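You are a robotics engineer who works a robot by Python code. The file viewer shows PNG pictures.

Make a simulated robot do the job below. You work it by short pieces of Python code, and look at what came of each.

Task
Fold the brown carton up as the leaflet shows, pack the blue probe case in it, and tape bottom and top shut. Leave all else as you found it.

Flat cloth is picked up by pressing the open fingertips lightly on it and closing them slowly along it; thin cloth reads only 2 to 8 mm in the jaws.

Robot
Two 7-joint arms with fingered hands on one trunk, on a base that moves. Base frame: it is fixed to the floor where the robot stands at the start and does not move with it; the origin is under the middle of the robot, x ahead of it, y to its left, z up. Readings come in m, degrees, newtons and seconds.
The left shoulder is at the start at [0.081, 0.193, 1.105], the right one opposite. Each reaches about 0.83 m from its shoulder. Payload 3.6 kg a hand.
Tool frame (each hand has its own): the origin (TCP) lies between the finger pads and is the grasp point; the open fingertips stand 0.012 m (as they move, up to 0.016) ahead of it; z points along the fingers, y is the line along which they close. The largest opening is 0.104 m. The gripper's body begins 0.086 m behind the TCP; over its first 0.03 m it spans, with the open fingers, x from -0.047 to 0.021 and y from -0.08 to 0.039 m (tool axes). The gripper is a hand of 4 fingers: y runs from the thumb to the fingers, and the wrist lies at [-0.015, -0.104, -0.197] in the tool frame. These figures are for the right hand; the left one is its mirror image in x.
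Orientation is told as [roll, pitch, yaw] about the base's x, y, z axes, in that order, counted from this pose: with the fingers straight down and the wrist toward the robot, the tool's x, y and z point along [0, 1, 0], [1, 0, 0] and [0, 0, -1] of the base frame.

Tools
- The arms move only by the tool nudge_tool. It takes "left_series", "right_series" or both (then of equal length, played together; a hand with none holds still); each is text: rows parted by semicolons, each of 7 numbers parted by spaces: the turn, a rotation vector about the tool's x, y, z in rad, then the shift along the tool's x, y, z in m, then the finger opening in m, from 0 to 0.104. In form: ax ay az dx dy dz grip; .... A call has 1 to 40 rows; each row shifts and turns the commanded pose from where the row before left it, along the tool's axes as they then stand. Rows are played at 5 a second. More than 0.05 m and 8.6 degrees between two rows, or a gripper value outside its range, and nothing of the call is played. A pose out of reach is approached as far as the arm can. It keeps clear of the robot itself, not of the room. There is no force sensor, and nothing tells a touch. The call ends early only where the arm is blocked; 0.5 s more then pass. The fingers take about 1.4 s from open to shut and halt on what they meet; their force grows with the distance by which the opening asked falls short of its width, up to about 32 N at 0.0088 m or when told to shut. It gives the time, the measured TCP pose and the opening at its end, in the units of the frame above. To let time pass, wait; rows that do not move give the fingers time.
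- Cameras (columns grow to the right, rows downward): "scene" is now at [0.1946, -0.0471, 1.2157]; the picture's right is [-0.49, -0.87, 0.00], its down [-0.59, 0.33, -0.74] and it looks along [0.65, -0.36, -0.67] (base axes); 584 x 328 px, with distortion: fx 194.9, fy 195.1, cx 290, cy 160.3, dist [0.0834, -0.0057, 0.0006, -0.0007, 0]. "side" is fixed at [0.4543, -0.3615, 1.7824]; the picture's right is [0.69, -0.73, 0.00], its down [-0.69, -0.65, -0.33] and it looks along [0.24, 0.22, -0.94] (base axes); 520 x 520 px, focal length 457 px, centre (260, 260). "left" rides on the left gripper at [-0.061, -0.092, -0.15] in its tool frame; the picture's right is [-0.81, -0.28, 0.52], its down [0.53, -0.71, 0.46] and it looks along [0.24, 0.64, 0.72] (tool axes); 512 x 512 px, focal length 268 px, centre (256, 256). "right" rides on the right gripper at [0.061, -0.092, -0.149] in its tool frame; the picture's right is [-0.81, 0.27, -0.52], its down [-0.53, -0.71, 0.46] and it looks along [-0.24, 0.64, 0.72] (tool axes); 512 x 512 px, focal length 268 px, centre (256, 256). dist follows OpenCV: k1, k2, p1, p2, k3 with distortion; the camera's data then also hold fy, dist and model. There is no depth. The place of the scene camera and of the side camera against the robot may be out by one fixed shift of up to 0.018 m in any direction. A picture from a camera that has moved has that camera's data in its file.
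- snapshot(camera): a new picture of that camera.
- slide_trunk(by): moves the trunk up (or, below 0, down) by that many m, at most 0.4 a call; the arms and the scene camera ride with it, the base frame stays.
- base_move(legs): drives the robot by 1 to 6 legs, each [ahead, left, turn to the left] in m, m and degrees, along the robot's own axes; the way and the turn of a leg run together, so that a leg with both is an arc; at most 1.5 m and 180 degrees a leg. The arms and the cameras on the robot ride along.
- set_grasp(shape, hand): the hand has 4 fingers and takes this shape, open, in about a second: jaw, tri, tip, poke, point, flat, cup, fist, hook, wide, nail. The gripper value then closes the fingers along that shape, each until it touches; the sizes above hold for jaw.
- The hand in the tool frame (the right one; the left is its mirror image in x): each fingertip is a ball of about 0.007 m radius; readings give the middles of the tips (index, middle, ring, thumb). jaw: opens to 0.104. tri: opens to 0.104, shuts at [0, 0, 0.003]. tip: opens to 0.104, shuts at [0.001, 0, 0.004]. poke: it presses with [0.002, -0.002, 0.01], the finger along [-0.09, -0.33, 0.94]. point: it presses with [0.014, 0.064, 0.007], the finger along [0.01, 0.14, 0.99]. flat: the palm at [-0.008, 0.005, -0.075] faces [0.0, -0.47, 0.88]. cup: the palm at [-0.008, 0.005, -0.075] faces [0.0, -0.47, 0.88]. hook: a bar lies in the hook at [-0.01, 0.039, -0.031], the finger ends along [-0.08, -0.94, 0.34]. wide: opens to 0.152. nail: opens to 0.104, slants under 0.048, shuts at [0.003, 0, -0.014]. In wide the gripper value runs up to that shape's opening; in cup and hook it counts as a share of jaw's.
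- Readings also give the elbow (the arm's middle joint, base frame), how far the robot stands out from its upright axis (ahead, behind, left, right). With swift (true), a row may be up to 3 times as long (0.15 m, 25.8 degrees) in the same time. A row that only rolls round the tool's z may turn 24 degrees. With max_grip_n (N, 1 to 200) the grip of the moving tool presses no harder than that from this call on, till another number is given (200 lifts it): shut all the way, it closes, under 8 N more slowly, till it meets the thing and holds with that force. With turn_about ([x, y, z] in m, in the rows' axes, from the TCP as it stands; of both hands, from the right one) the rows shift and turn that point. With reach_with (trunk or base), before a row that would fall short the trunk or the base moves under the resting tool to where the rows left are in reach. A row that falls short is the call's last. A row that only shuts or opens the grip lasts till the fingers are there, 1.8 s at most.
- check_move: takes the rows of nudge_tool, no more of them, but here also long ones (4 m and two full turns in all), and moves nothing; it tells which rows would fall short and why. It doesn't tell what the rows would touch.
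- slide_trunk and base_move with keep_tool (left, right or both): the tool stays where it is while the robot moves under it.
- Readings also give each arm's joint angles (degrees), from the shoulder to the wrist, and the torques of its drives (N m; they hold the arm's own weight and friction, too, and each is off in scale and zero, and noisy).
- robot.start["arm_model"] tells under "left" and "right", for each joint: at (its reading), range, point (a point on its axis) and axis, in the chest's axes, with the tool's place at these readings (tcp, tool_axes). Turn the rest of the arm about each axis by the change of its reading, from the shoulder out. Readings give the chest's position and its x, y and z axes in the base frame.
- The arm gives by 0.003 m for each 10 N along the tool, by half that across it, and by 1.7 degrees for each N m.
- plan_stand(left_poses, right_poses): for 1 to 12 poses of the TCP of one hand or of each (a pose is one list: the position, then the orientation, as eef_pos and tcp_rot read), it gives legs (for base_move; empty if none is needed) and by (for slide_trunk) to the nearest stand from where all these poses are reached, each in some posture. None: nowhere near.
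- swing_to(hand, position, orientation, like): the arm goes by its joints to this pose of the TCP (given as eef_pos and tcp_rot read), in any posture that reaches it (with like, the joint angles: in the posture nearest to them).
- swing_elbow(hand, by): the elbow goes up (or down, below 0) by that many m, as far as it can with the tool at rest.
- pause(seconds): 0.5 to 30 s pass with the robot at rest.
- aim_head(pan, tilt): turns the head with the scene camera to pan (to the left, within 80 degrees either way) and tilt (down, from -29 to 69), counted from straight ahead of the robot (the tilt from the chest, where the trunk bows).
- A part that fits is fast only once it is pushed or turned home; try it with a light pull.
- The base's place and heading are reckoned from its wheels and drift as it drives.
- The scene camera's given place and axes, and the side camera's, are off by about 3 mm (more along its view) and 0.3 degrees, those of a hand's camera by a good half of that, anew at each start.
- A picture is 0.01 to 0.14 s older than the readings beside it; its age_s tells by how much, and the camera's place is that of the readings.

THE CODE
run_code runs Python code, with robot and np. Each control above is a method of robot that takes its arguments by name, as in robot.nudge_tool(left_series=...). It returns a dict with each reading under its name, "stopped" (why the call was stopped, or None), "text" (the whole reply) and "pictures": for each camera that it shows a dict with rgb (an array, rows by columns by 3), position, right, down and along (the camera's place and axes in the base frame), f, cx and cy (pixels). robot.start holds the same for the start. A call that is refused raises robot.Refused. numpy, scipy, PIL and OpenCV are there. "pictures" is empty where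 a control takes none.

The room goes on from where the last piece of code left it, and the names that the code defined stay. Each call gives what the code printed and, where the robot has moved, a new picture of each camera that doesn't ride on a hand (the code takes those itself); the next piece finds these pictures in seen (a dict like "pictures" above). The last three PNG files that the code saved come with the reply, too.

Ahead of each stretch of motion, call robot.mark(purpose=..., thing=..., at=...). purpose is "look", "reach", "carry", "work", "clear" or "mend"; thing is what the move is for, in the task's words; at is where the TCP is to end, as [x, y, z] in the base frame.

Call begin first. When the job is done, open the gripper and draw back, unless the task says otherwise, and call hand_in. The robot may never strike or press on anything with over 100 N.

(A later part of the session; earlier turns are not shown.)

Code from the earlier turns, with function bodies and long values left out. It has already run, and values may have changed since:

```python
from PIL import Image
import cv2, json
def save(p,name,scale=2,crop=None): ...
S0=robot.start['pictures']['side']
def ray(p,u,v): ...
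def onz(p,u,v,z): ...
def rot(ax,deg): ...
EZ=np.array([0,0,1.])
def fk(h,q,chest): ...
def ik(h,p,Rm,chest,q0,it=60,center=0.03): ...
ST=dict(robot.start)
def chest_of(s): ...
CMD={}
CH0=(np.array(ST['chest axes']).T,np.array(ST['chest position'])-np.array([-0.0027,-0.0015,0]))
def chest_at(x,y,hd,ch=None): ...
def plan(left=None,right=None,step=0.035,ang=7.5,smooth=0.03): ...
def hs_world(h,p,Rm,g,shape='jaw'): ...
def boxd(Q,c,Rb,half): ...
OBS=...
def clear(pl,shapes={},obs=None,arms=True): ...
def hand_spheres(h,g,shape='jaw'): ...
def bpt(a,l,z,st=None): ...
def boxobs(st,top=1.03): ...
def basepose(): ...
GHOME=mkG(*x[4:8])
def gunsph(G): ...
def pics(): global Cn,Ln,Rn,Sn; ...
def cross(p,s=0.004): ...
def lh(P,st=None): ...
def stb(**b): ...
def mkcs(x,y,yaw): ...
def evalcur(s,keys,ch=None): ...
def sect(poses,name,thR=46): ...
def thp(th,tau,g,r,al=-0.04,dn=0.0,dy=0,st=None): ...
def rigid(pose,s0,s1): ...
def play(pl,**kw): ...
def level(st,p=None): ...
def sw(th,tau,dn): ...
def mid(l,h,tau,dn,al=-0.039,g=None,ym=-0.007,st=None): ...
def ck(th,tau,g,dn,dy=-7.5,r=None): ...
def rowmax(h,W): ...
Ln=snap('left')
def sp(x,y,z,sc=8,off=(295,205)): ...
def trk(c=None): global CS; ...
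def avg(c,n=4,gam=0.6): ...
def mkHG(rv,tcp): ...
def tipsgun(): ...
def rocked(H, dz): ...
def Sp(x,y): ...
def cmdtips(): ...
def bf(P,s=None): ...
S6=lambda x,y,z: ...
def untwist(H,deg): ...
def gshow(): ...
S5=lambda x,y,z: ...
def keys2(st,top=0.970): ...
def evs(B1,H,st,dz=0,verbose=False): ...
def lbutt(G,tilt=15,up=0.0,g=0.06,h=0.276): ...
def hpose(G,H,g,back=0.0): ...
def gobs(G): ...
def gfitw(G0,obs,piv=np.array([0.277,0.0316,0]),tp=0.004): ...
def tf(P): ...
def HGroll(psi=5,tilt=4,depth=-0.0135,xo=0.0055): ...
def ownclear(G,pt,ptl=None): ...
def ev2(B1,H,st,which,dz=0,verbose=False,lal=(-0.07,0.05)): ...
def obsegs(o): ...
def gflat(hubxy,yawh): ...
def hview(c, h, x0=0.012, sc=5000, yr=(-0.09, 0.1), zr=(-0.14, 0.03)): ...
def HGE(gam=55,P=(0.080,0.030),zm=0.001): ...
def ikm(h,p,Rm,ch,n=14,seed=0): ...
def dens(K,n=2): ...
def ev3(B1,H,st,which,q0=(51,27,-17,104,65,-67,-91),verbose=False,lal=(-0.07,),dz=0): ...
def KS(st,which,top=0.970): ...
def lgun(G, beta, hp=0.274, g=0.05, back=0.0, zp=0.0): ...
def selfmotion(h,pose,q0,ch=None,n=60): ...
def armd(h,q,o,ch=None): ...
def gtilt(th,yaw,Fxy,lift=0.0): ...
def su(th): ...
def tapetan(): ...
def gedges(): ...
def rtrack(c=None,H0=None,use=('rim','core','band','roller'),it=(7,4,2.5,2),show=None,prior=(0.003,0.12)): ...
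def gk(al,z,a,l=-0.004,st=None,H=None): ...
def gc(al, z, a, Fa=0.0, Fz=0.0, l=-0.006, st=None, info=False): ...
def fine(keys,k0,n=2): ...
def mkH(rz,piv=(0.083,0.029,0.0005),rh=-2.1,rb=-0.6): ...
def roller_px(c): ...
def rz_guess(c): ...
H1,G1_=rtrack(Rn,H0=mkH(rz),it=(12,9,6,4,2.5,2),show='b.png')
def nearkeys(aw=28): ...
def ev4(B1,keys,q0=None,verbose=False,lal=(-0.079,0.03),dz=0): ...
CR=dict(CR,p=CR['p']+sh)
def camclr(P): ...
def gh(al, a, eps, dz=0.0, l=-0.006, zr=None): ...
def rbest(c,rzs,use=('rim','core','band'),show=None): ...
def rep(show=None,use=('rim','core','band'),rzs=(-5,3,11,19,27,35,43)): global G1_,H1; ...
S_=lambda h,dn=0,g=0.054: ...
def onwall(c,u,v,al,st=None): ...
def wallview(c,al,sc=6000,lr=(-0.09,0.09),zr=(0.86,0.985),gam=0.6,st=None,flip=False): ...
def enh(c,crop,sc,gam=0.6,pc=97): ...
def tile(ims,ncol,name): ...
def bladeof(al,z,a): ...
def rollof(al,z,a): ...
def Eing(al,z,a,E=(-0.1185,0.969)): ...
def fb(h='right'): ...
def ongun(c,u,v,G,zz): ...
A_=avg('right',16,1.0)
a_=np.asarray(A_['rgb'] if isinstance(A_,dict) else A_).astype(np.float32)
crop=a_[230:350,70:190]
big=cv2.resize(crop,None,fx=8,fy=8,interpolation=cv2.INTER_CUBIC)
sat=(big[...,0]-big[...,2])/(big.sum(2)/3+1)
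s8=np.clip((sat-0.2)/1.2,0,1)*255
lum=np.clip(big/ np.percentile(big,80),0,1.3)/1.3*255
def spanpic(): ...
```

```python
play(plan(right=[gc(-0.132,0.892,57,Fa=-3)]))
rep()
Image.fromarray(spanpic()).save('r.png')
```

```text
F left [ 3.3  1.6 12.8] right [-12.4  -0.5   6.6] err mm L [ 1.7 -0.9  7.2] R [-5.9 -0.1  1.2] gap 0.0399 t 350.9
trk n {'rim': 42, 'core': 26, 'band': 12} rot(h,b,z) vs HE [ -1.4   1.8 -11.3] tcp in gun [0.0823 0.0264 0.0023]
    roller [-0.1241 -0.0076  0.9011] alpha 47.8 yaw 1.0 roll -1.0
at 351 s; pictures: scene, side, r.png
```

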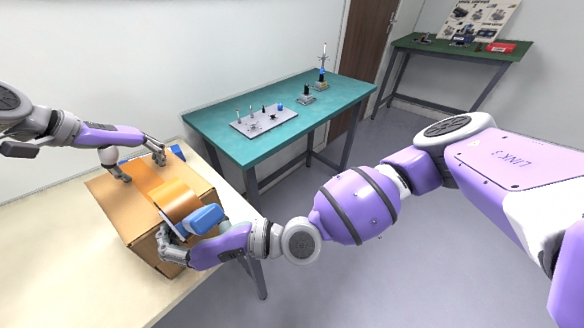

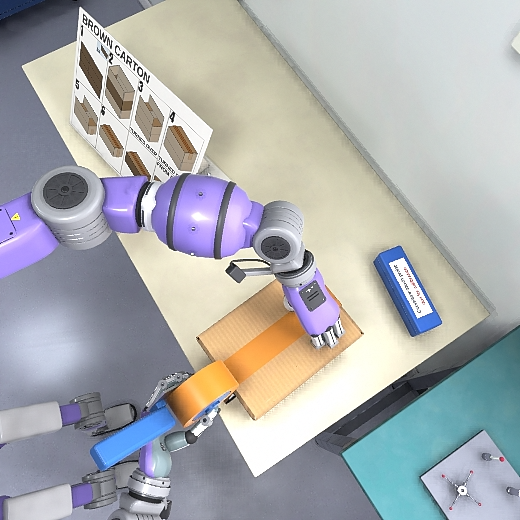

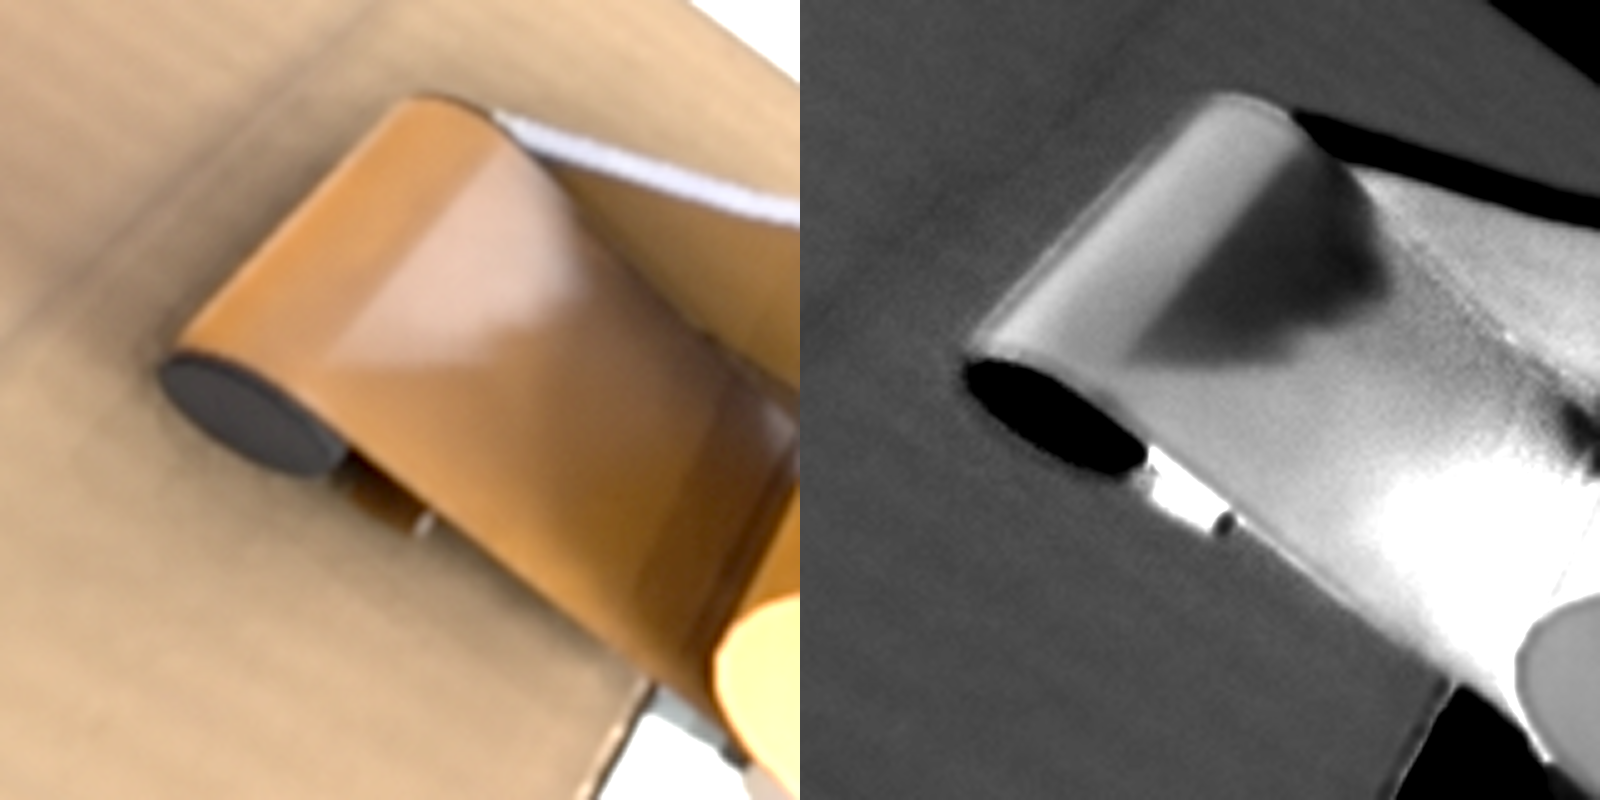

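```python
robot.mark(purpose='clear',thing='tape gun (back from the cut strip)',at=[float(x) for x in gc(-0.185,0.935,62)[0]])
play(plan(right=[gc(-0.150,0.903,55),gc(-0.185,0.935,62)]))
rep()
Image.fromarray(spanpic()).save('r.png')
save(Ln,'l.png',2)
```

```text
F left [ 2.7  0.5 12.2] right [-4.5 -2.1 -1.8] err mm L [ 2.3 -1.5  7.1] R [ 0.8 -2.7  0.5] gap 0.0399 t 351.8
trk n {'rim': 40, 'core': 27, 'band': 11} rot(h,b,z) vs HE [-2.3  4.2 -8.8] tcp in gun [0.0838 0.0298 0.0006]
    roller [-0.184  -0.0054  0.9361] alpha 60.3 yaw 0.6 roll 1.5
at 352 s; pictures: scene, side, r.png, l.png
```

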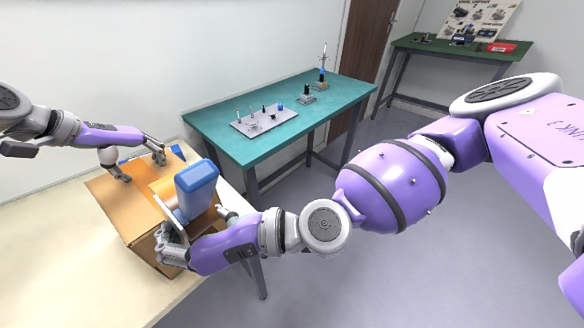

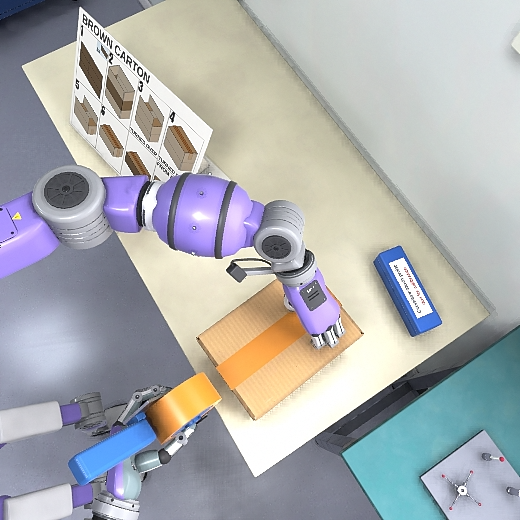

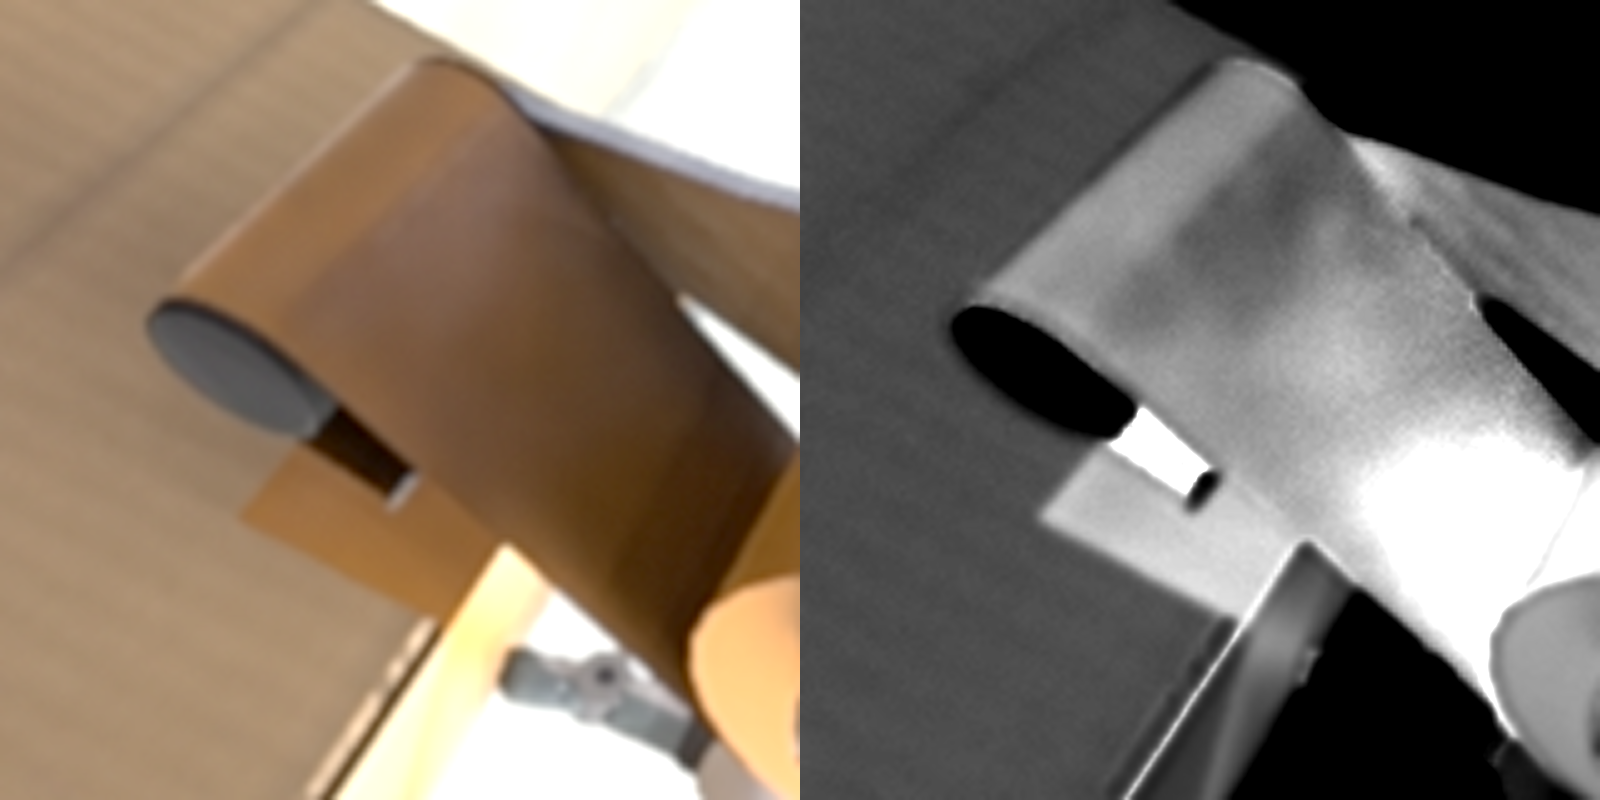

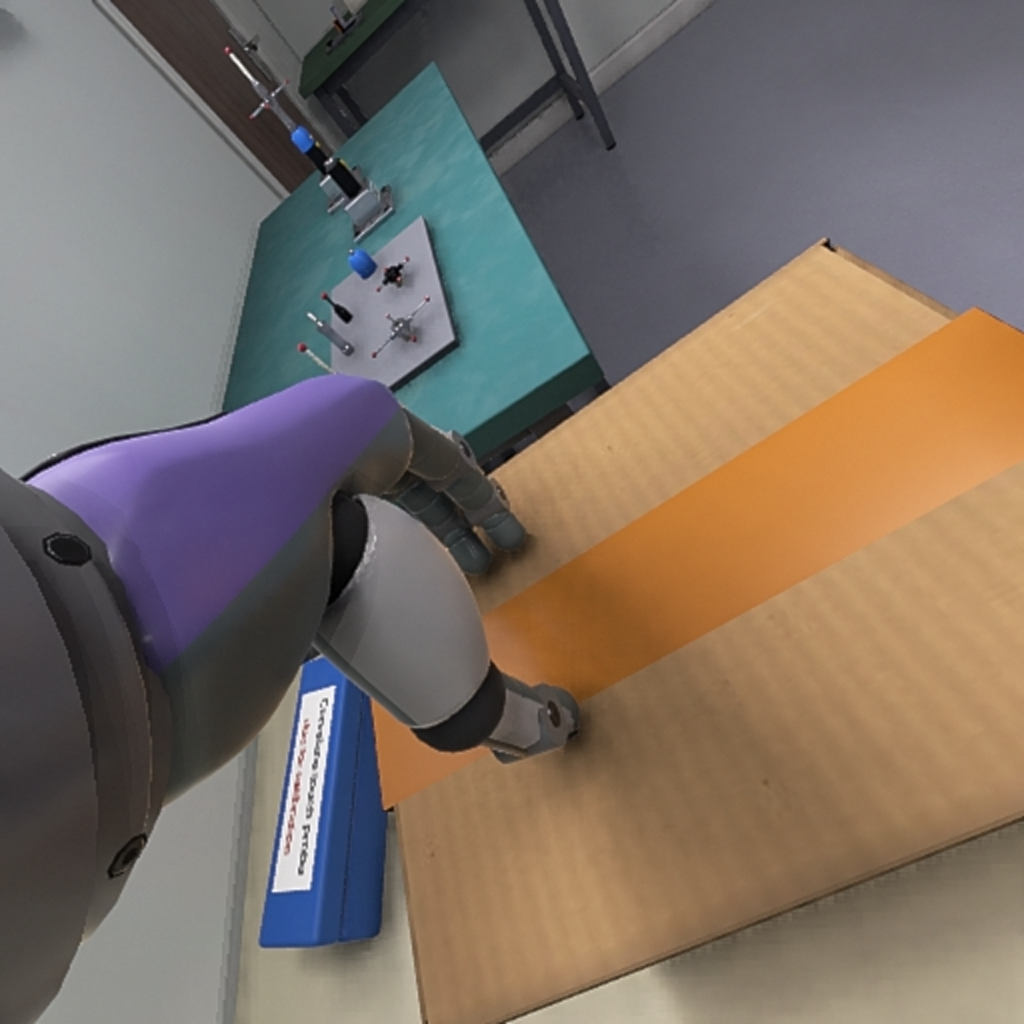

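```python
am=robot.start['arm_model']
print({h:[j['range'] for j in (am[h]['joints'] if 'joints' in am[h] else am[h])] if False else list(am[h].keys()) for h in ('left','right')})
print(am['right'])
ch=chest_of(ST); print(ch)
q0=np.array(ST['right_joint angles']); print(q0, ST['left_joint angles'])
print(ik('right',CMD['right'][0],CMD['right'][1],ch,q0))
print(fk('right',q0,ch))
print(OBS)
print(ST['stands out'], basepose(), ST['trunk travel left (down, up)'])
print(GHOME)
```

```text
{'left': ['at', 'range', 'point', 'axis', 'slides', 'tcp', 'tool_axes'], 'right': ['at', 'range', 'point', 'axis', 'slides', 'tcp', 'tool_axes']}
{'at': [36.12, 146.48, -42.83, 130.78, 29.37, 3.96, 98.44], 'range': [[-66.0, 170.0], [-23.0, 147.0], [-147.0, 147.0], [2.0, 144.0], [-164.0, 164.0], [-115.0, 115.0], [-172.0, 172.0]], 'point': [[0.02, -0.1246, 0.0], [0.02, -0.1926, 0.0], [-0.026, -0.2443, 0.063], [-0.1096, -0.3814, 0.2139], [-0.0186, -0.4107, 0.1997], [0.1649, -0.4241, 0.1327], [0.2164, -0.4242, 0.1133]], 'axis': [[0.0, -1.0, 0.0], [-0.8077, 0.0, -0.5895], [-0.4915, -0.5522, 0.6734], [0.3103, 0.6115, 0.7279], [0.9372, -0.0685, -0.342], [0.3486, 0.1463, 0.9258], [0.9359, -0.0002, -0.3523]], 'slides': [False, False, False, False, False, False, False], 'tcp': [0.3588, -0.4092, 0.022], 'tool_axes': [[0.0004, 1.0, 0.0003], [0.8446, -0.0005, 0.5354], [0.5354, 0.0001, -0.8446]]}
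(array([[ 0.8008,  0.5014,  0.3277],
       [-0.464 ,  0.8652, -0.1898],
       [-0.3787, -0.0001,  0.9255]]), array([ 0.0596, -0.0798,  1.2376]))
[ 100.7   56.3 -117.6  140.7  136.1   32.8 -159.7] [104.5, 24.1, -84.0, 51.7, 110.1, -61.0, -49.8]
(array([ 109.2365,   52.5115, -127.7799,  140.5202,  131.3285,   37.9523, -151.9853]), np.float64(9.63027721731591e-13), np.float64(3.479783835214647), array([[ 0.0131, -0.1969,  1.23  ],
       [-0.021 , -0.2557,  1.23  ],
       [-0.0089, -0.3485,  1.227 ],
       [ 0.0411, -0.5615,  1.2013],
       [ 0.0956, -0.4998,  1.1507],
       [ 0.1703, -0.3353,  1.0753],
       [ 0.218 , -0.3093,  1.0664]]))
(array([ 0.3755, -0.2646,  1.0255]), array([[-0.1639,  0.1473,  0.9754],
       [-0.0329,  0.9874, -0.1546],
       [-0.9859, -0.0575, -0.157 ]]), array([[ 0.0131, -0.1969,  1.23  ],
       [-0.021 , -0.2557,  1.23  ],
       [-0.016 , -0.3486,  1.2196],
       [ 0.0188, -0.5621,  1.1779],
       [ 0.08  , -0.5008,  1.1351],
       [ 0.1701, -0.3368,  1.0773],
       [ 0.2178, -0.3108,  1.0685]]), array([[-0.5014, -0.8652,  0.0001],
       [-0.1733,  0.1003, -0.9797],
       [ 0.0532, -0.9923, -0.111 ],
       [ 0.6091, -0.0558,  0.7911],
       [ 0.4601,  0.8374, -0.2951],
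       [ 0.0091, -0.3367, -0.9415],
       [ 0.8677,  0.4707, -0.16  ]]))
{'table': (array([0.8148, 0.0565, 0.764 ]), array([[ 0.9686,  0.2487,  0.    ],
       [-0.2487,  0.9686,  0.    ],
       [ 0.    ,  0.    ,  1.    ]]), array([0.3  , 0.6  , 0.015])), 'teal': (array([ 0.6007, -1.059 ,  0.585 ]), array([[ 0.9686,  0.2487,  0.    ],
       [-0.2487,  0.9686,  0.    ],
       [ 0.    ,  0.    ,  1.    ]]), array([0.22, 0.5 , 0.3 ])), 'leaflet': (array([0.71  , 0.2704, 0.9115]), array([[ 0.0619,  0.5128,  0.8564],
       [ 0.9981, -0.0278, -0.0531],
       [ 0.    ,  0.858 , -0.5136]]), array([0.22 , 0.152, 0.003])), 'case': (array([ 0.868, -0.424,  0.81 ]), array([[ 0.9063,  0.4226,  0.    ],
       [-0.4226,  0.9063,  0.    ],
       [ 0.    ,  0.    ,  1.    ]]), array([0.031, 0.095, 0.03 ]))}
[0.699, 0.26, 0.36, 0.508] [  0.032   -0.0642 -30.    ] [-0.457, 0.079]
{'p': array([ 0.8654, -0.2539,  0.807 ]), 'R': array([[ 0.0826,  0.9966, -0.    ],
       [ 0.9966, -0.0826, -0.    ],
       [ 0.    ,  0.    , -1.    ]])}
at 352 s; pictures: none, as the robot has not moved
```

```python
x_=hs_world('right',*CMD['right'][:2],0.04); print(type(x_),[np.shape(a) for a in x_] if isinstance(x_,tuple) else np.shape(x_))
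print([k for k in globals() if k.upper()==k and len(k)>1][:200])
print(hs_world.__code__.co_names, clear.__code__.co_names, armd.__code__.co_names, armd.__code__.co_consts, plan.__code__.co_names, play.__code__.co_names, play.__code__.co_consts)
g_=gunsph(G1_); print(type(g_),[np.shape(a) for a in g_] if isinstance(g_,tuple) else np.shape(g_))
print(boxd(np.array([[0.6,-0.3,0.9]]),*OBS['table']))
print(armd('right',q0,OBS['table']))
print(boxobs(CR,0.969))
print(chest_at(0.2965,-0.0262,-20.3))
print(bpt(0,0,0.9), bpt(0,0,0.9,CR), bf(np.array([0.574,-0.292,0.9])), bf(np.array([0.574,-0.292,0.9]),CR))
print(hpose(G1_,H1,0.0), CMD['right'])
```

```text
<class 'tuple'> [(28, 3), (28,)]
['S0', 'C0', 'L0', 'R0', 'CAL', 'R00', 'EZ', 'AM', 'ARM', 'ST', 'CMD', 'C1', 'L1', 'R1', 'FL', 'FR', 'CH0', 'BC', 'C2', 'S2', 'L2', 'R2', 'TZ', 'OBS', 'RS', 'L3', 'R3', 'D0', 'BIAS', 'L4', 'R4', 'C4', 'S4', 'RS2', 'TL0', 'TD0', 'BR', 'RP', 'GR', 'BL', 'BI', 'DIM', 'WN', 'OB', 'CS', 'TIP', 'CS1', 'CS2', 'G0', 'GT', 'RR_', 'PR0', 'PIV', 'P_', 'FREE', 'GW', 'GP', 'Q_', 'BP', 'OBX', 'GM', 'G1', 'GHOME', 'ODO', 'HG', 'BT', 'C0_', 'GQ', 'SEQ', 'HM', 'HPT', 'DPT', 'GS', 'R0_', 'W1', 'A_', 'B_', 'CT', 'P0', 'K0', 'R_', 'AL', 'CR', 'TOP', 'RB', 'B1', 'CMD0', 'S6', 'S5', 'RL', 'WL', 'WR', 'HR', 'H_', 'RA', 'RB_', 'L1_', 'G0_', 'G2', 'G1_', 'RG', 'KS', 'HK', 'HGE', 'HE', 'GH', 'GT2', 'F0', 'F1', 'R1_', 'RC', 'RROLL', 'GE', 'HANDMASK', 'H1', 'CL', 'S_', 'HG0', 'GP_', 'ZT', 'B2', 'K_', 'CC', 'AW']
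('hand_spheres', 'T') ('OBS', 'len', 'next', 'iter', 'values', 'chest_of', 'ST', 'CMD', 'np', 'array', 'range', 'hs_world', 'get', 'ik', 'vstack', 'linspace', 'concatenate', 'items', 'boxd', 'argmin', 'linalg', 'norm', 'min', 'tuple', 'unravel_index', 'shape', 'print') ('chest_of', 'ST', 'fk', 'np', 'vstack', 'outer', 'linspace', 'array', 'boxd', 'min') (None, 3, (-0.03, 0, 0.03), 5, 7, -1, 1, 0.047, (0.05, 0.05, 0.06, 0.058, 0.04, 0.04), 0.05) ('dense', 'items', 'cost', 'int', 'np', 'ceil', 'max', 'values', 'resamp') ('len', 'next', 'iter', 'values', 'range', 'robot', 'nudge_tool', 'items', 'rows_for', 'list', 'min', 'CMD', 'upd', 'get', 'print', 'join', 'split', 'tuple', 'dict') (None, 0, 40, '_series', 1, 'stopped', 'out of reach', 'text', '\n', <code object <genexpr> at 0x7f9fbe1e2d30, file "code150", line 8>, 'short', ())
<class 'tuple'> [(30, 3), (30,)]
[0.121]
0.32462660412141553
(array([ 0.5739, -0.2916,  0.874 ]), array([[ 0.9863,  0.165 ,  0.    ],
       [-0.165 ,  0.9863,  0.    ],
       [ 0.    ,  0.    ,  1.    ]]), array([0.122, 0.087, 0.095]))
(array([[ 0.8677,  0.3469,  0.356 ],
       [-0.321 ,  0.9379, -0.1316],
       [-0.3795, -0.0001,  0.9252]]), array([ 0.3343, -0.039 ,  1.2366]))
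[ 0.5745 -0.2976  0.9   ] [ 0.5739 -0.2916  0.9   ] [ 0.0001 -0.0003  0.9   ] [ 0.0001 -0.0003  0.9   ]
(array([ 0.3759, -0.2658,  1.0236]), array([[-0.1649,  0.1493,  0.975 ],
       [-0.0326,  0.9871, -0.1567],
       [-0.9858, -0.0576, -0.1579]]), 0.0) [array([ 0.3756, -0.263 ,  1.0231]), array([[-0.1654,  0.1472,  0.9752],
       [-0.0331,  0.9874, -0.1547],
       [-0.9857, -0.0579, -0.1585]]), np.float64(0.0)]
at 352 s; pictures: none, as the robot has not moved
```

```python
BYAW=-9.5
def standw(al,l,hd):
    p_=bpt(al,l,0,CR); return np.array([p_[0],p_[1],BYAW+hd])
def gback(al,l,psi,lift=0.0,el=-21.6):
    a=np.radians(BYAW+psi); d_=np.array([np.cos(a),np.sin(a),0]); e=np.radians(el)
    h_=np.cos(e)*d_+np.sin(e)*EZ; b_=np.sin(e)*d_-np.cos(e)*EZ
    Rg=np.column_stack([h_,b_,np.cross(h_,b_)])
    c_=bpt(al,l,0.780+0.054+lift,CR)
    return {'p':c_-Rg@np.array([0.1049,0.0578,0]),'R':Rg}
def qpath(h,poses,ch,q,center=0.03):
    out=[]
    for P_ in poses:
        q,e,m,pts_=ik(h,P_[0],P_[1],ch,q,center=center); out.append((q,e,m,pts_))
    return out
def armsph(h,q,ch):
    pts_=fk(h,q,ch)[2]
    el=pts_[3]; wr=pts_[5]; sh=pts_[1]; fl=pts_[6]
    Q=np.vstack([sh+np.outer(np.linspace(0.3,1,5),el-sh),el+np.outer(np.linspace(0,1,7),wr-el),fl[None]])
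    rr=np.r_[[0.055]*5,[0.05,0.05,0.06,0.058,0.045,0.04,0.045],0.04]
    return Q,rr
def mind(Q,rr,obs):
    return {k:round(float((boxd(Q,*o)-rr).min()),3) for k,o in obs.items()}
def clr(h,poses,qs,ch,obs,shape='jaw',H=None,g=None):
    res={}
    for i,(P_,q) in enumerate(zip(poses,qs)):
        parts={'hand':hs_world(h,P_[0],P_[1],P_[2] if g is None else g,shape),'arm':armsph(h,q[0],ch)}
        if H is not None: parts['gun']=gunsph({'p':P_[0]+P_[1]@H['p'],'R':P_[1]@H['R']})
        for pn,(Q,rr) in parts.items():
            for k,v in mind(Q,rr,obs).items():
                if (pn,k) not in res or v<res[(pn,k)][0]: res[(pn,k)]=(v,i)
    return {k:v for k,v in res.items() if v[0]<0.06}
wn=np.array([np.cos(np.radians(-14.4)),np.sin(np.radians(-14.4)),0])
OB2=dict(OBS); OB2['box']=boxobs(CR,0.97)
OB2['wall']=(OBS['table'][0]+wn*(0.32+0.1)+EZ*0.4,OBS['table'][1],np.array([0.1,1.5,1.0]))
pics()
print('stand foot',[np.round(bf(onz(S0,u,v,0.78),CR),3) for u,v in [(235,183),(178,235),(213,160)]])
for nm_,stn in (('s1',(-0.32,0.22,-10.8)),('P',(-0.36,0.12,-5))):
    B_=standw(*stn); chP=chest_at(*B_)
    for (al_,l_,psi) in [(0.33,0.25,-90),(0.3,0.25,-120),(0.3,0.22,-60),(0.33,0.22,-150),(0.3,0.2,180)]:
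        G_=gback(al_,l_,psi); P_=hpose(G_,H1,0.04)
        sol=ikm('right',P_[0],P_[1],chP)
        print(nm_,al_,l_,psi,np.round(bf(P_[0],CR),3),[ (np.round(s_[0]) if np.ndim(s_[0]) else s_[0],np.round(s_[1]) if np.ndim(s_[1]) else round(float(s_[1]),3)) for s_ in (sol[:2] if isinstance(sol,list) else [sol])])
```

```text
stand foot [array([0.176, 0.385, 0.78 ]), array([-0.013,  0.355,  0.78 ]), array([0.171, 0.471, 0.78 ])]
s1 0.33 0.25 -90 [0.331 0.259 0.868] [(array([  85.,   -6., -101.,   18.,    4.,   32.,  138.]), 16.093), (array([  89.,   -8., -129.,   18., -141.,  -34.,  -50.]), 14.968)]
s1 0.3 0.25 -120 [0.305 0.258 0.868] [(array([  84.,   10., -102.,   70.,  159.,   34.,   -9.]), 5.232), (array([ 101.,    0., -134.,   70.,  -18.,  -41., -157.]), 13.166)]
s1 0.3 0.22 -60 [0.296 0.228 0.868] []
s1 0.33 0.22 -150 [0.338 0.224 0.868] [(array([ 55.,  -9., -49.,  60., 135.,  48., -39.]), 13.559), (array([ 101.,  -13., -140.,   60., -163.,   61.,   20.]), 0.846)]
s1 0.3 0.2 180 [0.309 0.199 0.868] [(array([ 63., -20., -64.,  42., 139.,  81., -14.]), 3.011), (array([  90.,  -23., -128.,   42., -151.,   84.,   13.]), 0.32)]
P 0.33 0.25 -90 [0.331 0.259 0.868] []
P 0.3 0.25 -120 [0.305 0.258 0.868] [(array([ 65.,  -9., -57.,  47., 154.,  23., -50.]), 10.123), (array([  96.,  -12., -134.,   47.,   -8.,  -35., -160.]), 11.415)]
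P 0.3 0.22 -60 [0.296 0.228 0.868] []
P 0.33 0.22 -150 [0.338 0.224 0.868] []
P 0.3 0.2 180 [0.309 0.199 0.868] []
at 352 s; pictures: none, as the robot has not moved
```

```python
print(CH0)
pics()
Image.fromarray(enh(S0,(0,320,220,520),4,0.8)).save('b.png')
Image.fromarray(enh(Cn,(200,130,400,328),5,0.8)).save('c.png')
print(robot.start['stands out'], robot.start['trunk travel left (down, up)'], robot.start['chest position'], robot.start['chest axes'])
```

```text
(array([[ 0.9252,  0.    ,  0.3795],
       [ 0.    ,  1.    ,  0.0001],
       [-0.3795, -0.0001,  0.9252]]), array([0.0399, 0.0011, 1.2366]))
[0.608, 0.277, 0.3, 0.488] [-0.337, 0.199] [0.0639, -0.0004, 1.116] [[0.8447, 0.0, -0.5352], [0.0, 1.0, 0.0], [0.5352, 0.0, 0.8447]]
at 352 s; pictures: b.png, c.png
```

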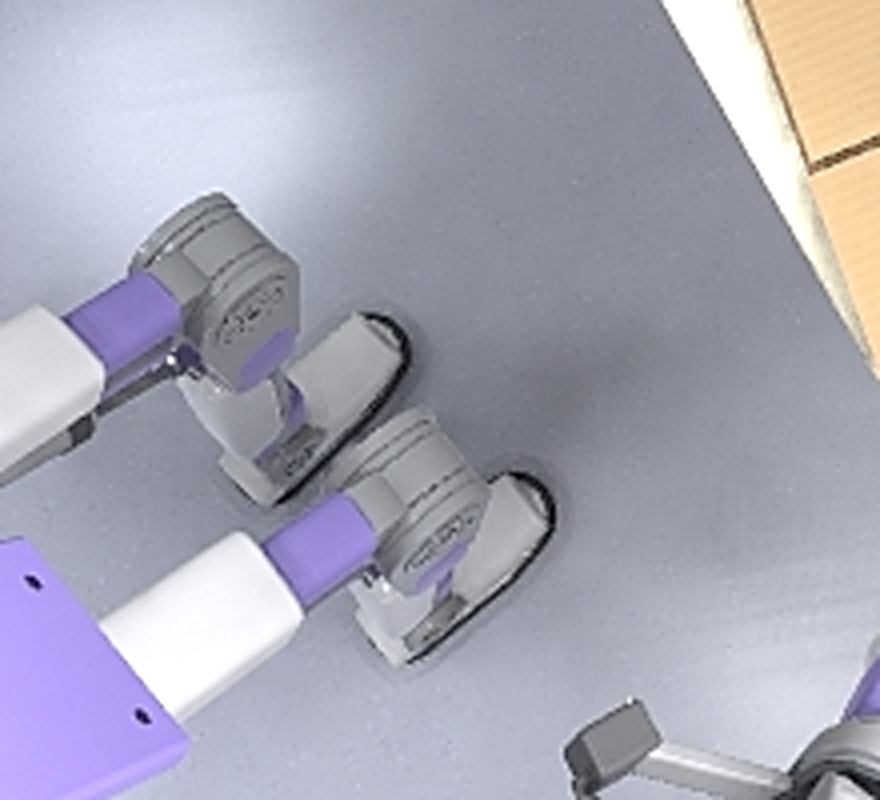

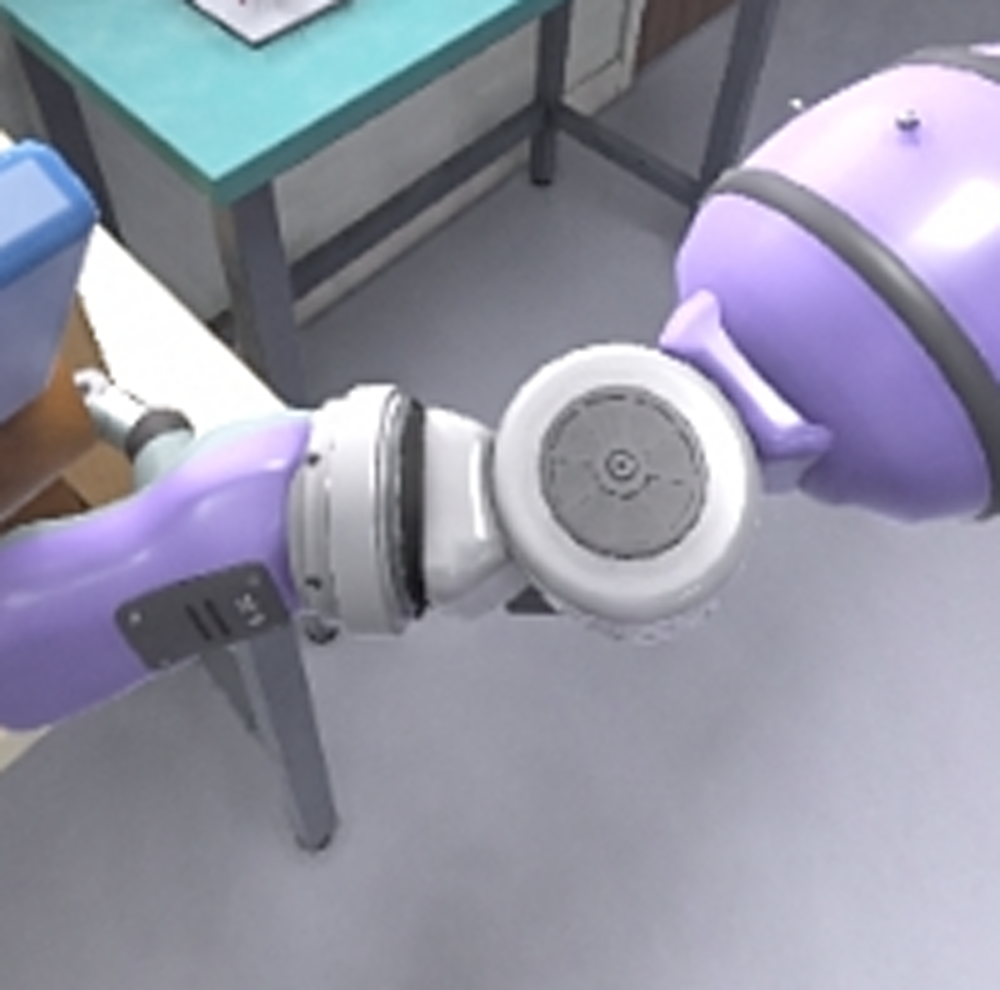

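```python
print('toes',[np.round(onz(S0,u/4,320+v/4,0.02),3) for u,v in [(405,335),(550,490)]])
print('knees',[np.round(onz(S0,u/4,320+v/4,0.42),3) for u,v in [(295,265),(215,195),(485,485),(470,570)]])
print('leg foot',np.round(bf(onz(Cn,263,299,0.0),CR),3))
# chest as a function of trunk height (start: 0, now: +0.12)
def chest_h(B_,tr):
    k=tr/0.12
    pit=np.radians(32.36+(22.3-32.36)*k); x_=0.0639+(0.0317-0.0639)*k; z_=1.116+0.1215*k
    Rz=rot(EZ,np.radians(B_[2])) if False else np.array([[np.cos(np.radians(B_[2])),-np.sin(np.radians(B_[2])),0],[np.sin(np.radians(B_[2])),np.cos(np.radians(B_[2])),0],[0,0,1]])
    Ry=np.array([[np.cos(pit),0,np.sin(pit)],[0,1,0],[-np.sin(pit),0,np.cos(pit)]])
    return (Rz@Ry, np.array([B_[0],B_[1],0])+Rz@np.array([x_,0,z_]))
print(chest_h(basepose(),0.12)); print(chest_of(ST))
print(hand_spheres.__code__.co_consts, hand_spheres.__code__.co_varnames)
```

```text
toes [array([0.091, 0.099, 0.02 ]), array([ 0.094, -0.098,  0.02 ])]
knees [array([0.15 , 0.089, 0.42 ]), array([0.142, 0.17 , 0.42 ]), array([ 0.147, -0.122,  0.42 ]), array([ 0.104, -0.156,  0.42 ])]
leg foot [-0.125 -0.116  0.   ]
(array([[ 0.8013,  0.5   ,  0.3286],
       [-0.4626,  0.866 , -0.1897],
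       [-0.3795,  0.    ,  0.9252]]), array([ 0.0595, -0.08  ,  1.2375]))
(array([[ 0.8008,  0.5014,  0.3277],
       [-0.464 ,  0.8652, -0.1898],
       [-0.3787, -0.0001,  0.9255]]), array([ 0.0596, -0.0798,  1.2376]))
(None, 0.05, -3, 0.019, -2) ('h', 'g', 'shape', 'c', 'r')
at 352 s; pictures: none, as the robot has not moved
```

```python
AX=CR['R'][:,0].copy(); LX=CR['R'][:,1].copy()
TIPF=np.array([-0.011,0.106,-0.019])
def flatpose(h,C,eps,gam,half=0.0865+0.007,ax=None,lx=None,tip=None):
    ax=AX if ax is None else ax; lx=LX if lx is None else lx
    s_=1 if h=='right' else -1
    e_=np.cos(np.radians(eps))*ax-np.sin(np.radians(eps))*EZ; w_=s_*lx; g_=np.radians(gam)
    f_=np.cos(g_)*e_+np.sin(g_)*w_; n_=np.cos(g_)*w_-np.sin(g_)*e_
    ca,sa=0.8827,0.4699
    y_=ca*f_-sa*n_; z_=sa*f_+ca*n_; Rm=np.column_stack([np.cross(y_,z_),y_,z_])
    t_=(TIPF if tip is None else tip)*np.array([s_,1,1])
    return (C-w_*half-Rm@t_,Rm,0.104)
for stn in [(-0.41,0.06,0),(-0.5,0.03,0)]:
  chF=chest_h(standw(*stn),0.02)
  for gam in (15,35):
    for h in ('left','right'):
        eps_=np.arange(-20,161,10)
        poses=[flatpose(h,bpt(0,0,0.90+0.05*np.sin(np.pi*(e+20)/180)-0.04*(e+20)/180,CR),e,gam) for e in eps_]
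        sol=ikm(h,poses[5][0],poses[5][1],chF)
        for s_ in sol[:2]:
            a_=qpath(h,poses[5:],chF,s_[0]); b_=qpath(h,poses[5::-1],chF,s_[0])[::-1][:-1]
            qs=b_+a_
            print(stn,gam,h,' '.join('%d'%q[2] if q[1]<1e-3 else 'X' for q in qs), np.round(qs[2][0]),np.round(qs[14][0]))
```

```text
(-0.41, 0.06, 0) 35 right 29 21 14 9 5 3 4 6 1 X X X X X X X X X X [  7.  95. -35. 130.  44.  45.  93.] [-18. 147. -25. 109.  61.  80. 172.]
(-0.41, 0.06, 0) 35 right X 0 14 9 5 3 4 6 10 15 21 28 33 27 22 17 12 7 1 [  13.   -4.   40.  130.  -78.   95. -157.] [-31. 125.  37.  92.  -3.  71. -79.]
(-0.5, 0.03, 0) 35 left 34 25 19 14 11 10 12 15 20 27 34 42 40 34 27 22 15 X X [ 17.  25.   0. 125.  99. -48.  25.] [ 94.  37. -54.  71. 127. -87. 137.]
(-0.5, 0.03, 0) 35 left X X 18 14 11 10 12 15 20 27 34 42 46 41 35 28 20 X X [  18.   11.    8.  125.  -89.   63. -154.] [105.  41. -74.  71. -39.  80. -50.]
(-0.5, 0.03, 0) 35 right 36 29 23 18 15 15 16 19 24 31 38 38 33 27 22 16 7 X X [ 16.  21.  14. 121. 105. -62.  22.] [ 96.  42. -56.  66. 131. -92. 131.]
(-0.5, 0.03, 0) 35 right X 0 16 18 15 15 16 19 24 31 38 45 40 35 28 22 11 X X [  23.    3.   25.  121.  -87.   83. -155.] [107.  46. -78.  66. -35.  86. -56.]
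at 352 s; pictures: none, as the robot has not moved
```

```python
def jawside(h,C,eps,half=0.0865+0.0105,g=0.04,ax=None,lx=None,off=0.0):
    ax=AX if ax is None else ax; lx=LX if lx is None else lx
    s_=1 if h=='right' else -1
    e_=np.cos(np.radians(eps))*ax-np.sin(np.radians(eps))*EZ; w_=s_*lx
    Rm=np.column_stack([np.cross(e_,w_),e_,w_])
    return (C-w_*half+off*e_,Rm,g)
OBF={k:OB2[k] for k in ('table','teal','leaflet','case')}
for stn,tr in [((-0.41,0.03,0),0.02),((-0.47,0.03,0),0.02),((-0.47,0.03,0),0.1),((-0.47,0.03,0),-0.06)]:
    chF=chest_h(standw(*stn),tr)
    for h in ('left','right'):
        eps_=np.arange(-50,171,10)
        poses=[jawside(h,bpt(0,0.0,0.91+0.05*max(0,np.sin(np.pi*(e+30)/180))-0.05*(e+30)/180,CR),e) for e in eps_]
        sol=ikm(h,poses[10][0],poses[10][1],chF)
        for s_ in sol[:2]:
            a_=qpath(h,poses[10:],chF,s_[0]); b_=qpath(h,poses[10::-1],chF,s_[0])[::-1][:-1]
            qs=b_+a_
            print(stn,tr,h,' '.join('%d'%q[2] if q[1]<1e-3 else 'X' for q in qs), np.round(qs[2][0]),np.round(qs[20][0]))
            print('     ',clr(h,poses[2:21],qs[2:21],chF,OBF))
```

```text
(-0.41, 0.03, 0) 0.02 left 39 35 31 26 21 17 13 11 10 9 10 12 14 18 22 26 31 35 32 29 25 20 15 [ 49.  61. -60. 112.  37.  39.  75.] [ 80.  49. -68.  89. 138. -83. 147.]
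      {('hand', 'table'): (0.016, 0), ('hand', 'leaflet'): (0.016, 18), ('arm', 'table'): (0.021, 0), ('arm', 'leaflet'): (0.008, 18)}
(-0.41, 0.03, 0) 0.02 left X X X X 3 17 13 11 10 9 10 12 14 18 22 26 31 36 42 39 34 30 25 [  30.  -21.   33.  112.  -90.   92. -172.] [ 87.  51. -78.  89. -37.  80. -37.]
      {('hand', 'table'): (0.016, 0), ('hand', 'leaflet'): (0.016, 18), ('arm', 'table'): (0.022, 0), ('arm', 'leaflet'): (0.008, 18)}
(-0.41, 0.03, 0) 0.02 right 29 30 32 30 25 21 18 15 14 14 14 16 19 22 26 30 35 36 32 26 22 18 14 [ 20.   9.  17. 108. 117. -68. -20.] [ 75.  53. -59.  85. 137. -93. 144.]
      {('hand', 'table'): (0.046, 18), ('hand', 'teal'): (-0.024, 18), ('arm', 'table'): (0.043, 0), ('arm', 'teal'): (-0.016, 18)}
(-0.41, 0.03, 0) 0.02 right X X X X 4 18 18 15 14 14 14 16 18 22 26 30 35 40 37 32 28 23 20 [  39.  -20.   48.  108.  -89.  104. -172.] [ 89.  56. -81.  85. -34.  87. -44.]
      {('hand', 'table'): (0.046, 18), ('hand', 'teal'): (-0.024, 18), ('arm', 'table'): (0.003, 0), ('arm', 'teal'): (-0.016, 18)}
(-0.47, 0.03, 0) 0.02 left 26 28 30 33 32 27 24 22 21 21 22 24 27 31 35 40 40 37 33 28 22 17 12 [ 30.   7.   6. 101. 111. -60. -22.] [ 84.  40. -65.  71. 136. -93. 145.]
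      {('hand', 'table'): (0.016, 0), ('hand', 'leaflet'): (0.016, 18), ('arm', 'table'): (0.021, 0), ('arm', 'leaflet'): (0.015, 18)}
(-0.47, 0.03, 0) 0.02 left X X X X 4 21 24 22 21 21 22 24 27 31 35 40 46 42 38 32 27 22 18 [  37.  -15.   29.  102.  -90.   85. -172.] [ 94.  42. -83.  71. -33.  87. -42.]
      {('hand', 'table'): (0.016, 0), ('hand', 'leaflet'): (0.016, 18), ('arm', 'table'): (0.024, 0), ('arm', 'leaflet'): (0.015, 18)}
(-0.47, 0.03, 0) 0.02 right 29 30 32 35 35 31 28 26 25 25 26 28 31 35 39 40 35 31 26 20 15 10 5 [ 32.   9.  15.  97. 114. -69. -20.] [ 85.  44. -66.  66. 138. -99. 140.]
      {('hand', 'table'): (0.046, 18), ('hand', 'teal'): (-0.024, 18), ('arm', 'table'): (0.043, 0), ('arm', 'teal'): (-0.016, 18)}
(-0.47, 0.03, 0) 0.02 right X X X X 3 18 28 26 25 25 26 28 31 35 39 44 42 37 32 26 22 17 10 [  44.  -13.   40.   98.  -90.   95. -172.] [100.  46. -94.  66. -27.  93. -50.]
      {('hand', 'table'): (0.046, 18), ('hand', 'teal'): (-0.024, 18), ('arm', 'table'): (0.008, 0), ('arm', 'teal'): (-0.016, 18)}
(-0.47, 0.03, 0) 0.1 left 25 25 26 29 32 37 41 37 35 35 35 37 39 43 48 44 39 34 28 22 16 7 X [ 28.   4.   9.  80. 114. -69. -38.] [ 78.  28. -71.  45. 134. -98. 129.]
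      {('hand', 'table'): (0.016, 0), ('hand', 'leaflet'): (0.016, 18), ('arm', 'table'): (0.021, 0), ('arm', 'leaflet'): (0.02, 18)}
(-0.47, 0.03, 0) 0.1 left X X X X X 1 18 36 35 35 35 37 39 43 48 53 47 42 35 28 21 11 X [  36.  -13.   33.   79.  -90.   88. -172.] [ 86.  28. -95.  45. -28.  93. -58.]
      {('hand', 'table'): (0.016, 0), ('hand', 'leaflet'): (0.016, 18), ('arm', 'table'): (0.024, 0), ('arm', 'leaflet'): (0.02, 18)}
(-0.47, 0.03, 0) 0.1 right 26 29 30 31 34 38 42 41 39 38 39 41 43 46 42 38 33 28 22 18 10 X X [ 30.   7.  16.  76. 115. -77. -36.] [  80.   30.  -77.   37.  137. -105.  122.]
      {('hand', 'table'): (0.046, 18), ('hand', 'teal'): (-0.024, 18), ('arm', 'table'): (0.057, 0), ('arm', 'teal'): (-0.016, 18)}
(-0.47, 0.03, 0) 0.1 right X X X X X 0 15 30 39 38 39 40 43 47 52 47 42 36 30 22 15 X X [  39.   -8.   41.   75.  -90.   95. -172.] [  91.   29. -113.   37.  -14.  100.  -68.]
      {('hand', 'table'): (0.046, 18), ('hand', 'teal'): (-0.024, 18), ('arm', 'table'): (0.051, 0), ('arm', 'teal'): (-0.016, 18)}
(-0.47, 0.03, 0) -0.06 left 33 29 25 21 17 14 12 10 10 11 13 16 19 23 27 32 33 30 26 22 18 13 7 [ 70.  65. -62. 118.  46.  30.  78.] [ 99.  48. -69.  86. 144. -87. 154.]
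      {('hand', 'table'): (0.016, 0), ('hand', 'leaflet'): (0.016, 18), ('arm', 'table'): (0.021, 0), ('arm', 'leaflet'): (0.007, 18)}
(-0.47, 0.03, 0) -0.06 left 33 29 25 21 17 14 12 10 10 11 13 16 19 23 27 32 36 41 37 33 29 25 22 [  87.   67.  -83.  118. -122.  -36. -111.] [105.  49. -78.  86. -31.  85. -30.]
      {('hand', 'table'): (0.016, 0), ('hand', 'leaflet'): (0.016, 18), ('arm', 'table'): (0.021, 0), ('arm', 'leaflet'): (0.007, 18)}
(-0.47, 0.03, 0) -0.06 right 31 32 29 25 21 18 16 15 15 16 18 20 23 27 31 36 34 30 26 22 18 14 9 [ 37.  13.  16. 114. 110. -62.  -3.] [ 97.  53. -65.  82. 144. -96. 151.]
      {('hand', 'table'): (0.046, 18), ('hand', 'teal'): (-0.024, 18), ('arm', 'table'): (0.032, 0), ('arm', 'teal'): (-0.016, 18)}
(-0.47, 0.03, 0) -0.06 right X X X 7 21 18 16 15 15 16 18 20 23 27 31 36 39 35 30 26 22 20 16 [  50.  -13.   38.  114.  -89.   92. -172.] [108.  55. -82.  82. -28.  92. -36.]
      {('hand', 'table'): (0.046, 18), ('hand', 'teal'): (-0.024, 18), ('arm', 'table'): (-0.032, 0), ('arm', 'teal'): (-0.016, 18)}
at 352 s; pictures: none, as the robot has not moved
```

```python
from scipy.spatial.transform import Rotation as Rsp
def dens(poses,step=0.03,ang=8):
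    out=[poses[0]]
    for a,b in zip(poses[:-1],poses[1:]):
        rv=Rsp.from_matrix(a[1].T@b[1]).as_rotvec()
        n=max(1,int(np.ceil(max(np.linalg.norm(b[0]-a[0])/step,np.degrees(np.linalg.norm(rv))/ang))))
        for i in range(1,n+1):
            t_=i/n; out.append((a[0]+(b[0]-a[0])*t_,a[1]@Rsp.from_rotvec(rv*t_).as_matrix(),a[2]+(b[2]-a[2])*t_))
    return out
def Rzd(d):
    a=np.radians(d); return np.array([[np.cos(a),-np.sin(a),0],[np.sin(a),np.cos(a),0],[0,0,1]])
def ride(P_,B0,B1_,dz=0):
    R_=Rzd(B1_[2]-B0[2]); return (np.r_[B1_[:2],dz]+R_@(P_[0]-np.r_[B0[:2],0]),R_@P_[1],P_[2])
def groll(al,l,z,alpha,psi):
    "gun with its roll centre at (al,l,z)"
    a=np.radians(BYAW+psi); d_=np.array([np.cos(a),np.sin(a),0]); e=np.radians(alpha)
    h_=-np.cos(e)*d_+np.sin(e)*EZ; b_=np.sin(e)*d_+np.cos(e)*EZ
    Rg=np.column_stack([h_,b_,np.cross(h_,b_)])
    return {'p':bpt(al,l,z,CR)-Rg@np.array([0.1049,0.0578,0]),'R':Rg}
def show(h,poses,qs,every=3):
    for i in list(range(0,len(qs),every))+[len(qs)-1]:
        q=qs[i]; print(h,i,np.round(bf(poses[i][0],CR),3),'e %.3f m %d'%(q[1],q[2]),np.round(q[0]).astype(int),'el',np.round(bf(q[3][3],CR),2),'wr',np.round(bf(q[3][5],CR),2))
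BF=standw(-0.41,0.12,0); B0=basepose().copy()
HP=mkH(-5,(0.0835,0.029,0.001),-2.2,3.0)
print(HP, H1)
PK=(0.275,0.245,-115)
A_R=hpose(groll(-0.10,-0.006,1.125,100,0),HP,0.0)
p1=dens([tuple(CMD['right']),A_R]); ch0=chest_of(ST)
q1=qpath('right',p1,ch0,np.array(ST['right_joint angles'])); show('R',p1,q1); print(clr('right',p1,q1,ch0,OB2,H=HP,g=0.04))
A2=ride(A_R,B0,BF); chA=chest_h(BF,0.12); print(bf(A2[0],CR))
p2=dens([A2,hpose(groll(0.19,0.19,1.07,135,-45),HP,0),hpose(groll(PK[0],PK[1],0.99,175,-105),HP,0)])
q2=qpath('right',p2,chA,q1[-1][0]); show('R',p2,q2); print(clr('right',p2,q2,chA,OB2,H=HP,g=0.04))
chB=chest_h(BF,0.02)
p3=dens([(p2[-1][0]-0.1*EZ,p2[-1][1],0),hpose(groll(PK[0],PK[1],0.84,195,PK[2]),HP,0),hpose(groll(PK[0],PK[1],0.834,201.6,PK[2]),HP,0)])
q3=qpath('right',p3,chB,q2[-1][0]); show('R',p3,q3); print(clr('right',p3,q3,chB,OB2,H=HP,g=0.08))
```

```text
{'R': array([[-0.8175, -0.5723, -0.0647],
       [-0.0506, -0.0406,  0.9979],
       [-0.5737,  0.819 ,  0.0042]]), 'p': array([0.0849, 0.0044, 0.0241])} {'p': array([0.0838, 0.0066, 0.0292]), 'R': array([[-0.7768, -0.6242, -0.0831],
       [-0.0698, -0.0457,  0.9965],
       [-0.6258,  0.7799, -0.0081]])}
R 0 [-0.2   -0.004  1.023] e 0.000 m 3 [ 109   53 -128  141  131   38 -152] el [-0.48 -0.35  1.2 ] wr [-0.39 -0.11  1.08]
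R 3 [-0.159 -0.005  1.075] e 0.000 m 3 [ 151   34 -143  136  151   23 -116] el [-0.44 -0.29  1.38] wr [-0.32 -0.11  1.19]
R 5 [-0.132 -0.005  1.109] e 0.000 m 21 [106  44 -76 122  81 -48 -49] el [-0.43 -0.33  1.21] wr [-0.26 -0.11  1.26]
{('gun', 'box'): (0.04, 2)}
[0.0511 0.1431 1.1089]
R 0 [0.051 0.143 1.109] e 0.000 m 21 [ 98  42 -67 122  79 -54 -50] el [-0.11 -0.26  1.18] wr [-0.03  0.    1.26]
R 3 [0.085 0.165 1.099] e 0.000 m 29 [ 99  32 -67 115  67 -61 -25] el [-0.09 -0.22  1.17] wr [-0.01  0.05  1.26]
R 6 [0.12  0.187 1.089] e 0.000 m 41 [103  24 -72 103  62 -65  -3] el [-0.06 -0.17  1.19] wr [0.02 0.09 1.27]
R 9 [0.154 0.208 1.079] e 0.000 m 37 [108  14 -76  87  63 -69  14] el [-0.05 -0.12  1.21] wr [0.07 0.14 1.27]
R 12 [0.192 0.227 1.062] e 0.000 m 31 [106   9 -76  74  59 -66  31] el [-0.05 -0.09  1.2 ] wr [0.1  0.15 1.25]
R 15 [0.23  0.245 1.043] e 0.000 m 27 [102   4 -74  65  51 -61  51] el [-0.05 -0.07  1.18] wr [0.12 0.16 1.22]
R 18 [0.269 0.262 1.023] e 0.000 m 21 [ 99  -2 -73  53  43 -55  72] el [-0.05 -0.03  1.17] wr [0.14 0.17 1.19]
R 19 [0.282 0.268 1.017] e 0.000 m 18 [ 99  -5 -73  47  41 -53  79] el [-0.06 -0.02  1.17] wr [0.15 0.18 1.18]
{('gun', 'leaflet'): (0.046, 14), ('gun', 'box'): (0.055, 0)}
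R 0 [0.282 0.268 0.917] e 0.000 m 22 [105  -1 -71  59  37 -59  84] el [-0.03 -0.04  1.05] wr [0.15 0.18 1.08]
R 3 [0.282 0.257 0.873] e 0.000 m 25 [ 83   2 -55  70   8 -49 100] el [-0.08 -0.06  0.95] wr [0.12 0.15 0.98]
R 4 [0.28  0.253 0.869] e 0.000 m 25 [ 77   2 -50  72   3 -43 101] el [-0.1  -0.06  0.92] wr [0.11 0.14 0.96]
{('hand', 'box'): (0.0, 4), ('arm', 'box'): (-0.095, 4), ('gun', 'table'): (-0.001, 4)}
at 352 s; pictures: none, as the robot has not moved
```

```python
def elbows(h,P_,ch,q0s=None):
    sol=ikm(h,P_[0],P_[1],ch)
    out=[]
    for s_ in sol[:2]:
        sm=selfmotion(h,P_,s_[0],ch)
        out.append(sm)
    return out
P_=hpose(groll(0.33,0.25,0.834,201.6,-150),HP,0.0)
chP=chest_h(standw(-0.32,0.22,-10.8),0.05)
o_=elbows('right',P_,chP)
print(len(o_), type(o_[0]), len(o_[0]), o_[0][0])
```

```text
2 <class 'list'> 14 (-9, array([ 79.0993,  -4.4822, -74.1033,  70.3821, 163.2096,  71.7014, -35.0203]), np.float64(0.7903530309077098), array([[ 0.3153, -0.1623,  1.1572],
       [ 0.2917, -0.2261,  1.1572],
       [ 0.3622, -0.2444,  1.0984],
       [ 0.5395, -0.262 ,  0.9688],
       [ 0.6174, -0.2072,  0.9521],
       [ 0.748 , -0.0615,  0.9588],
       [ 0.7951, -0.0793,  0.9365]]))
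at 352 s; pictures: none, as the robot has not moved
```

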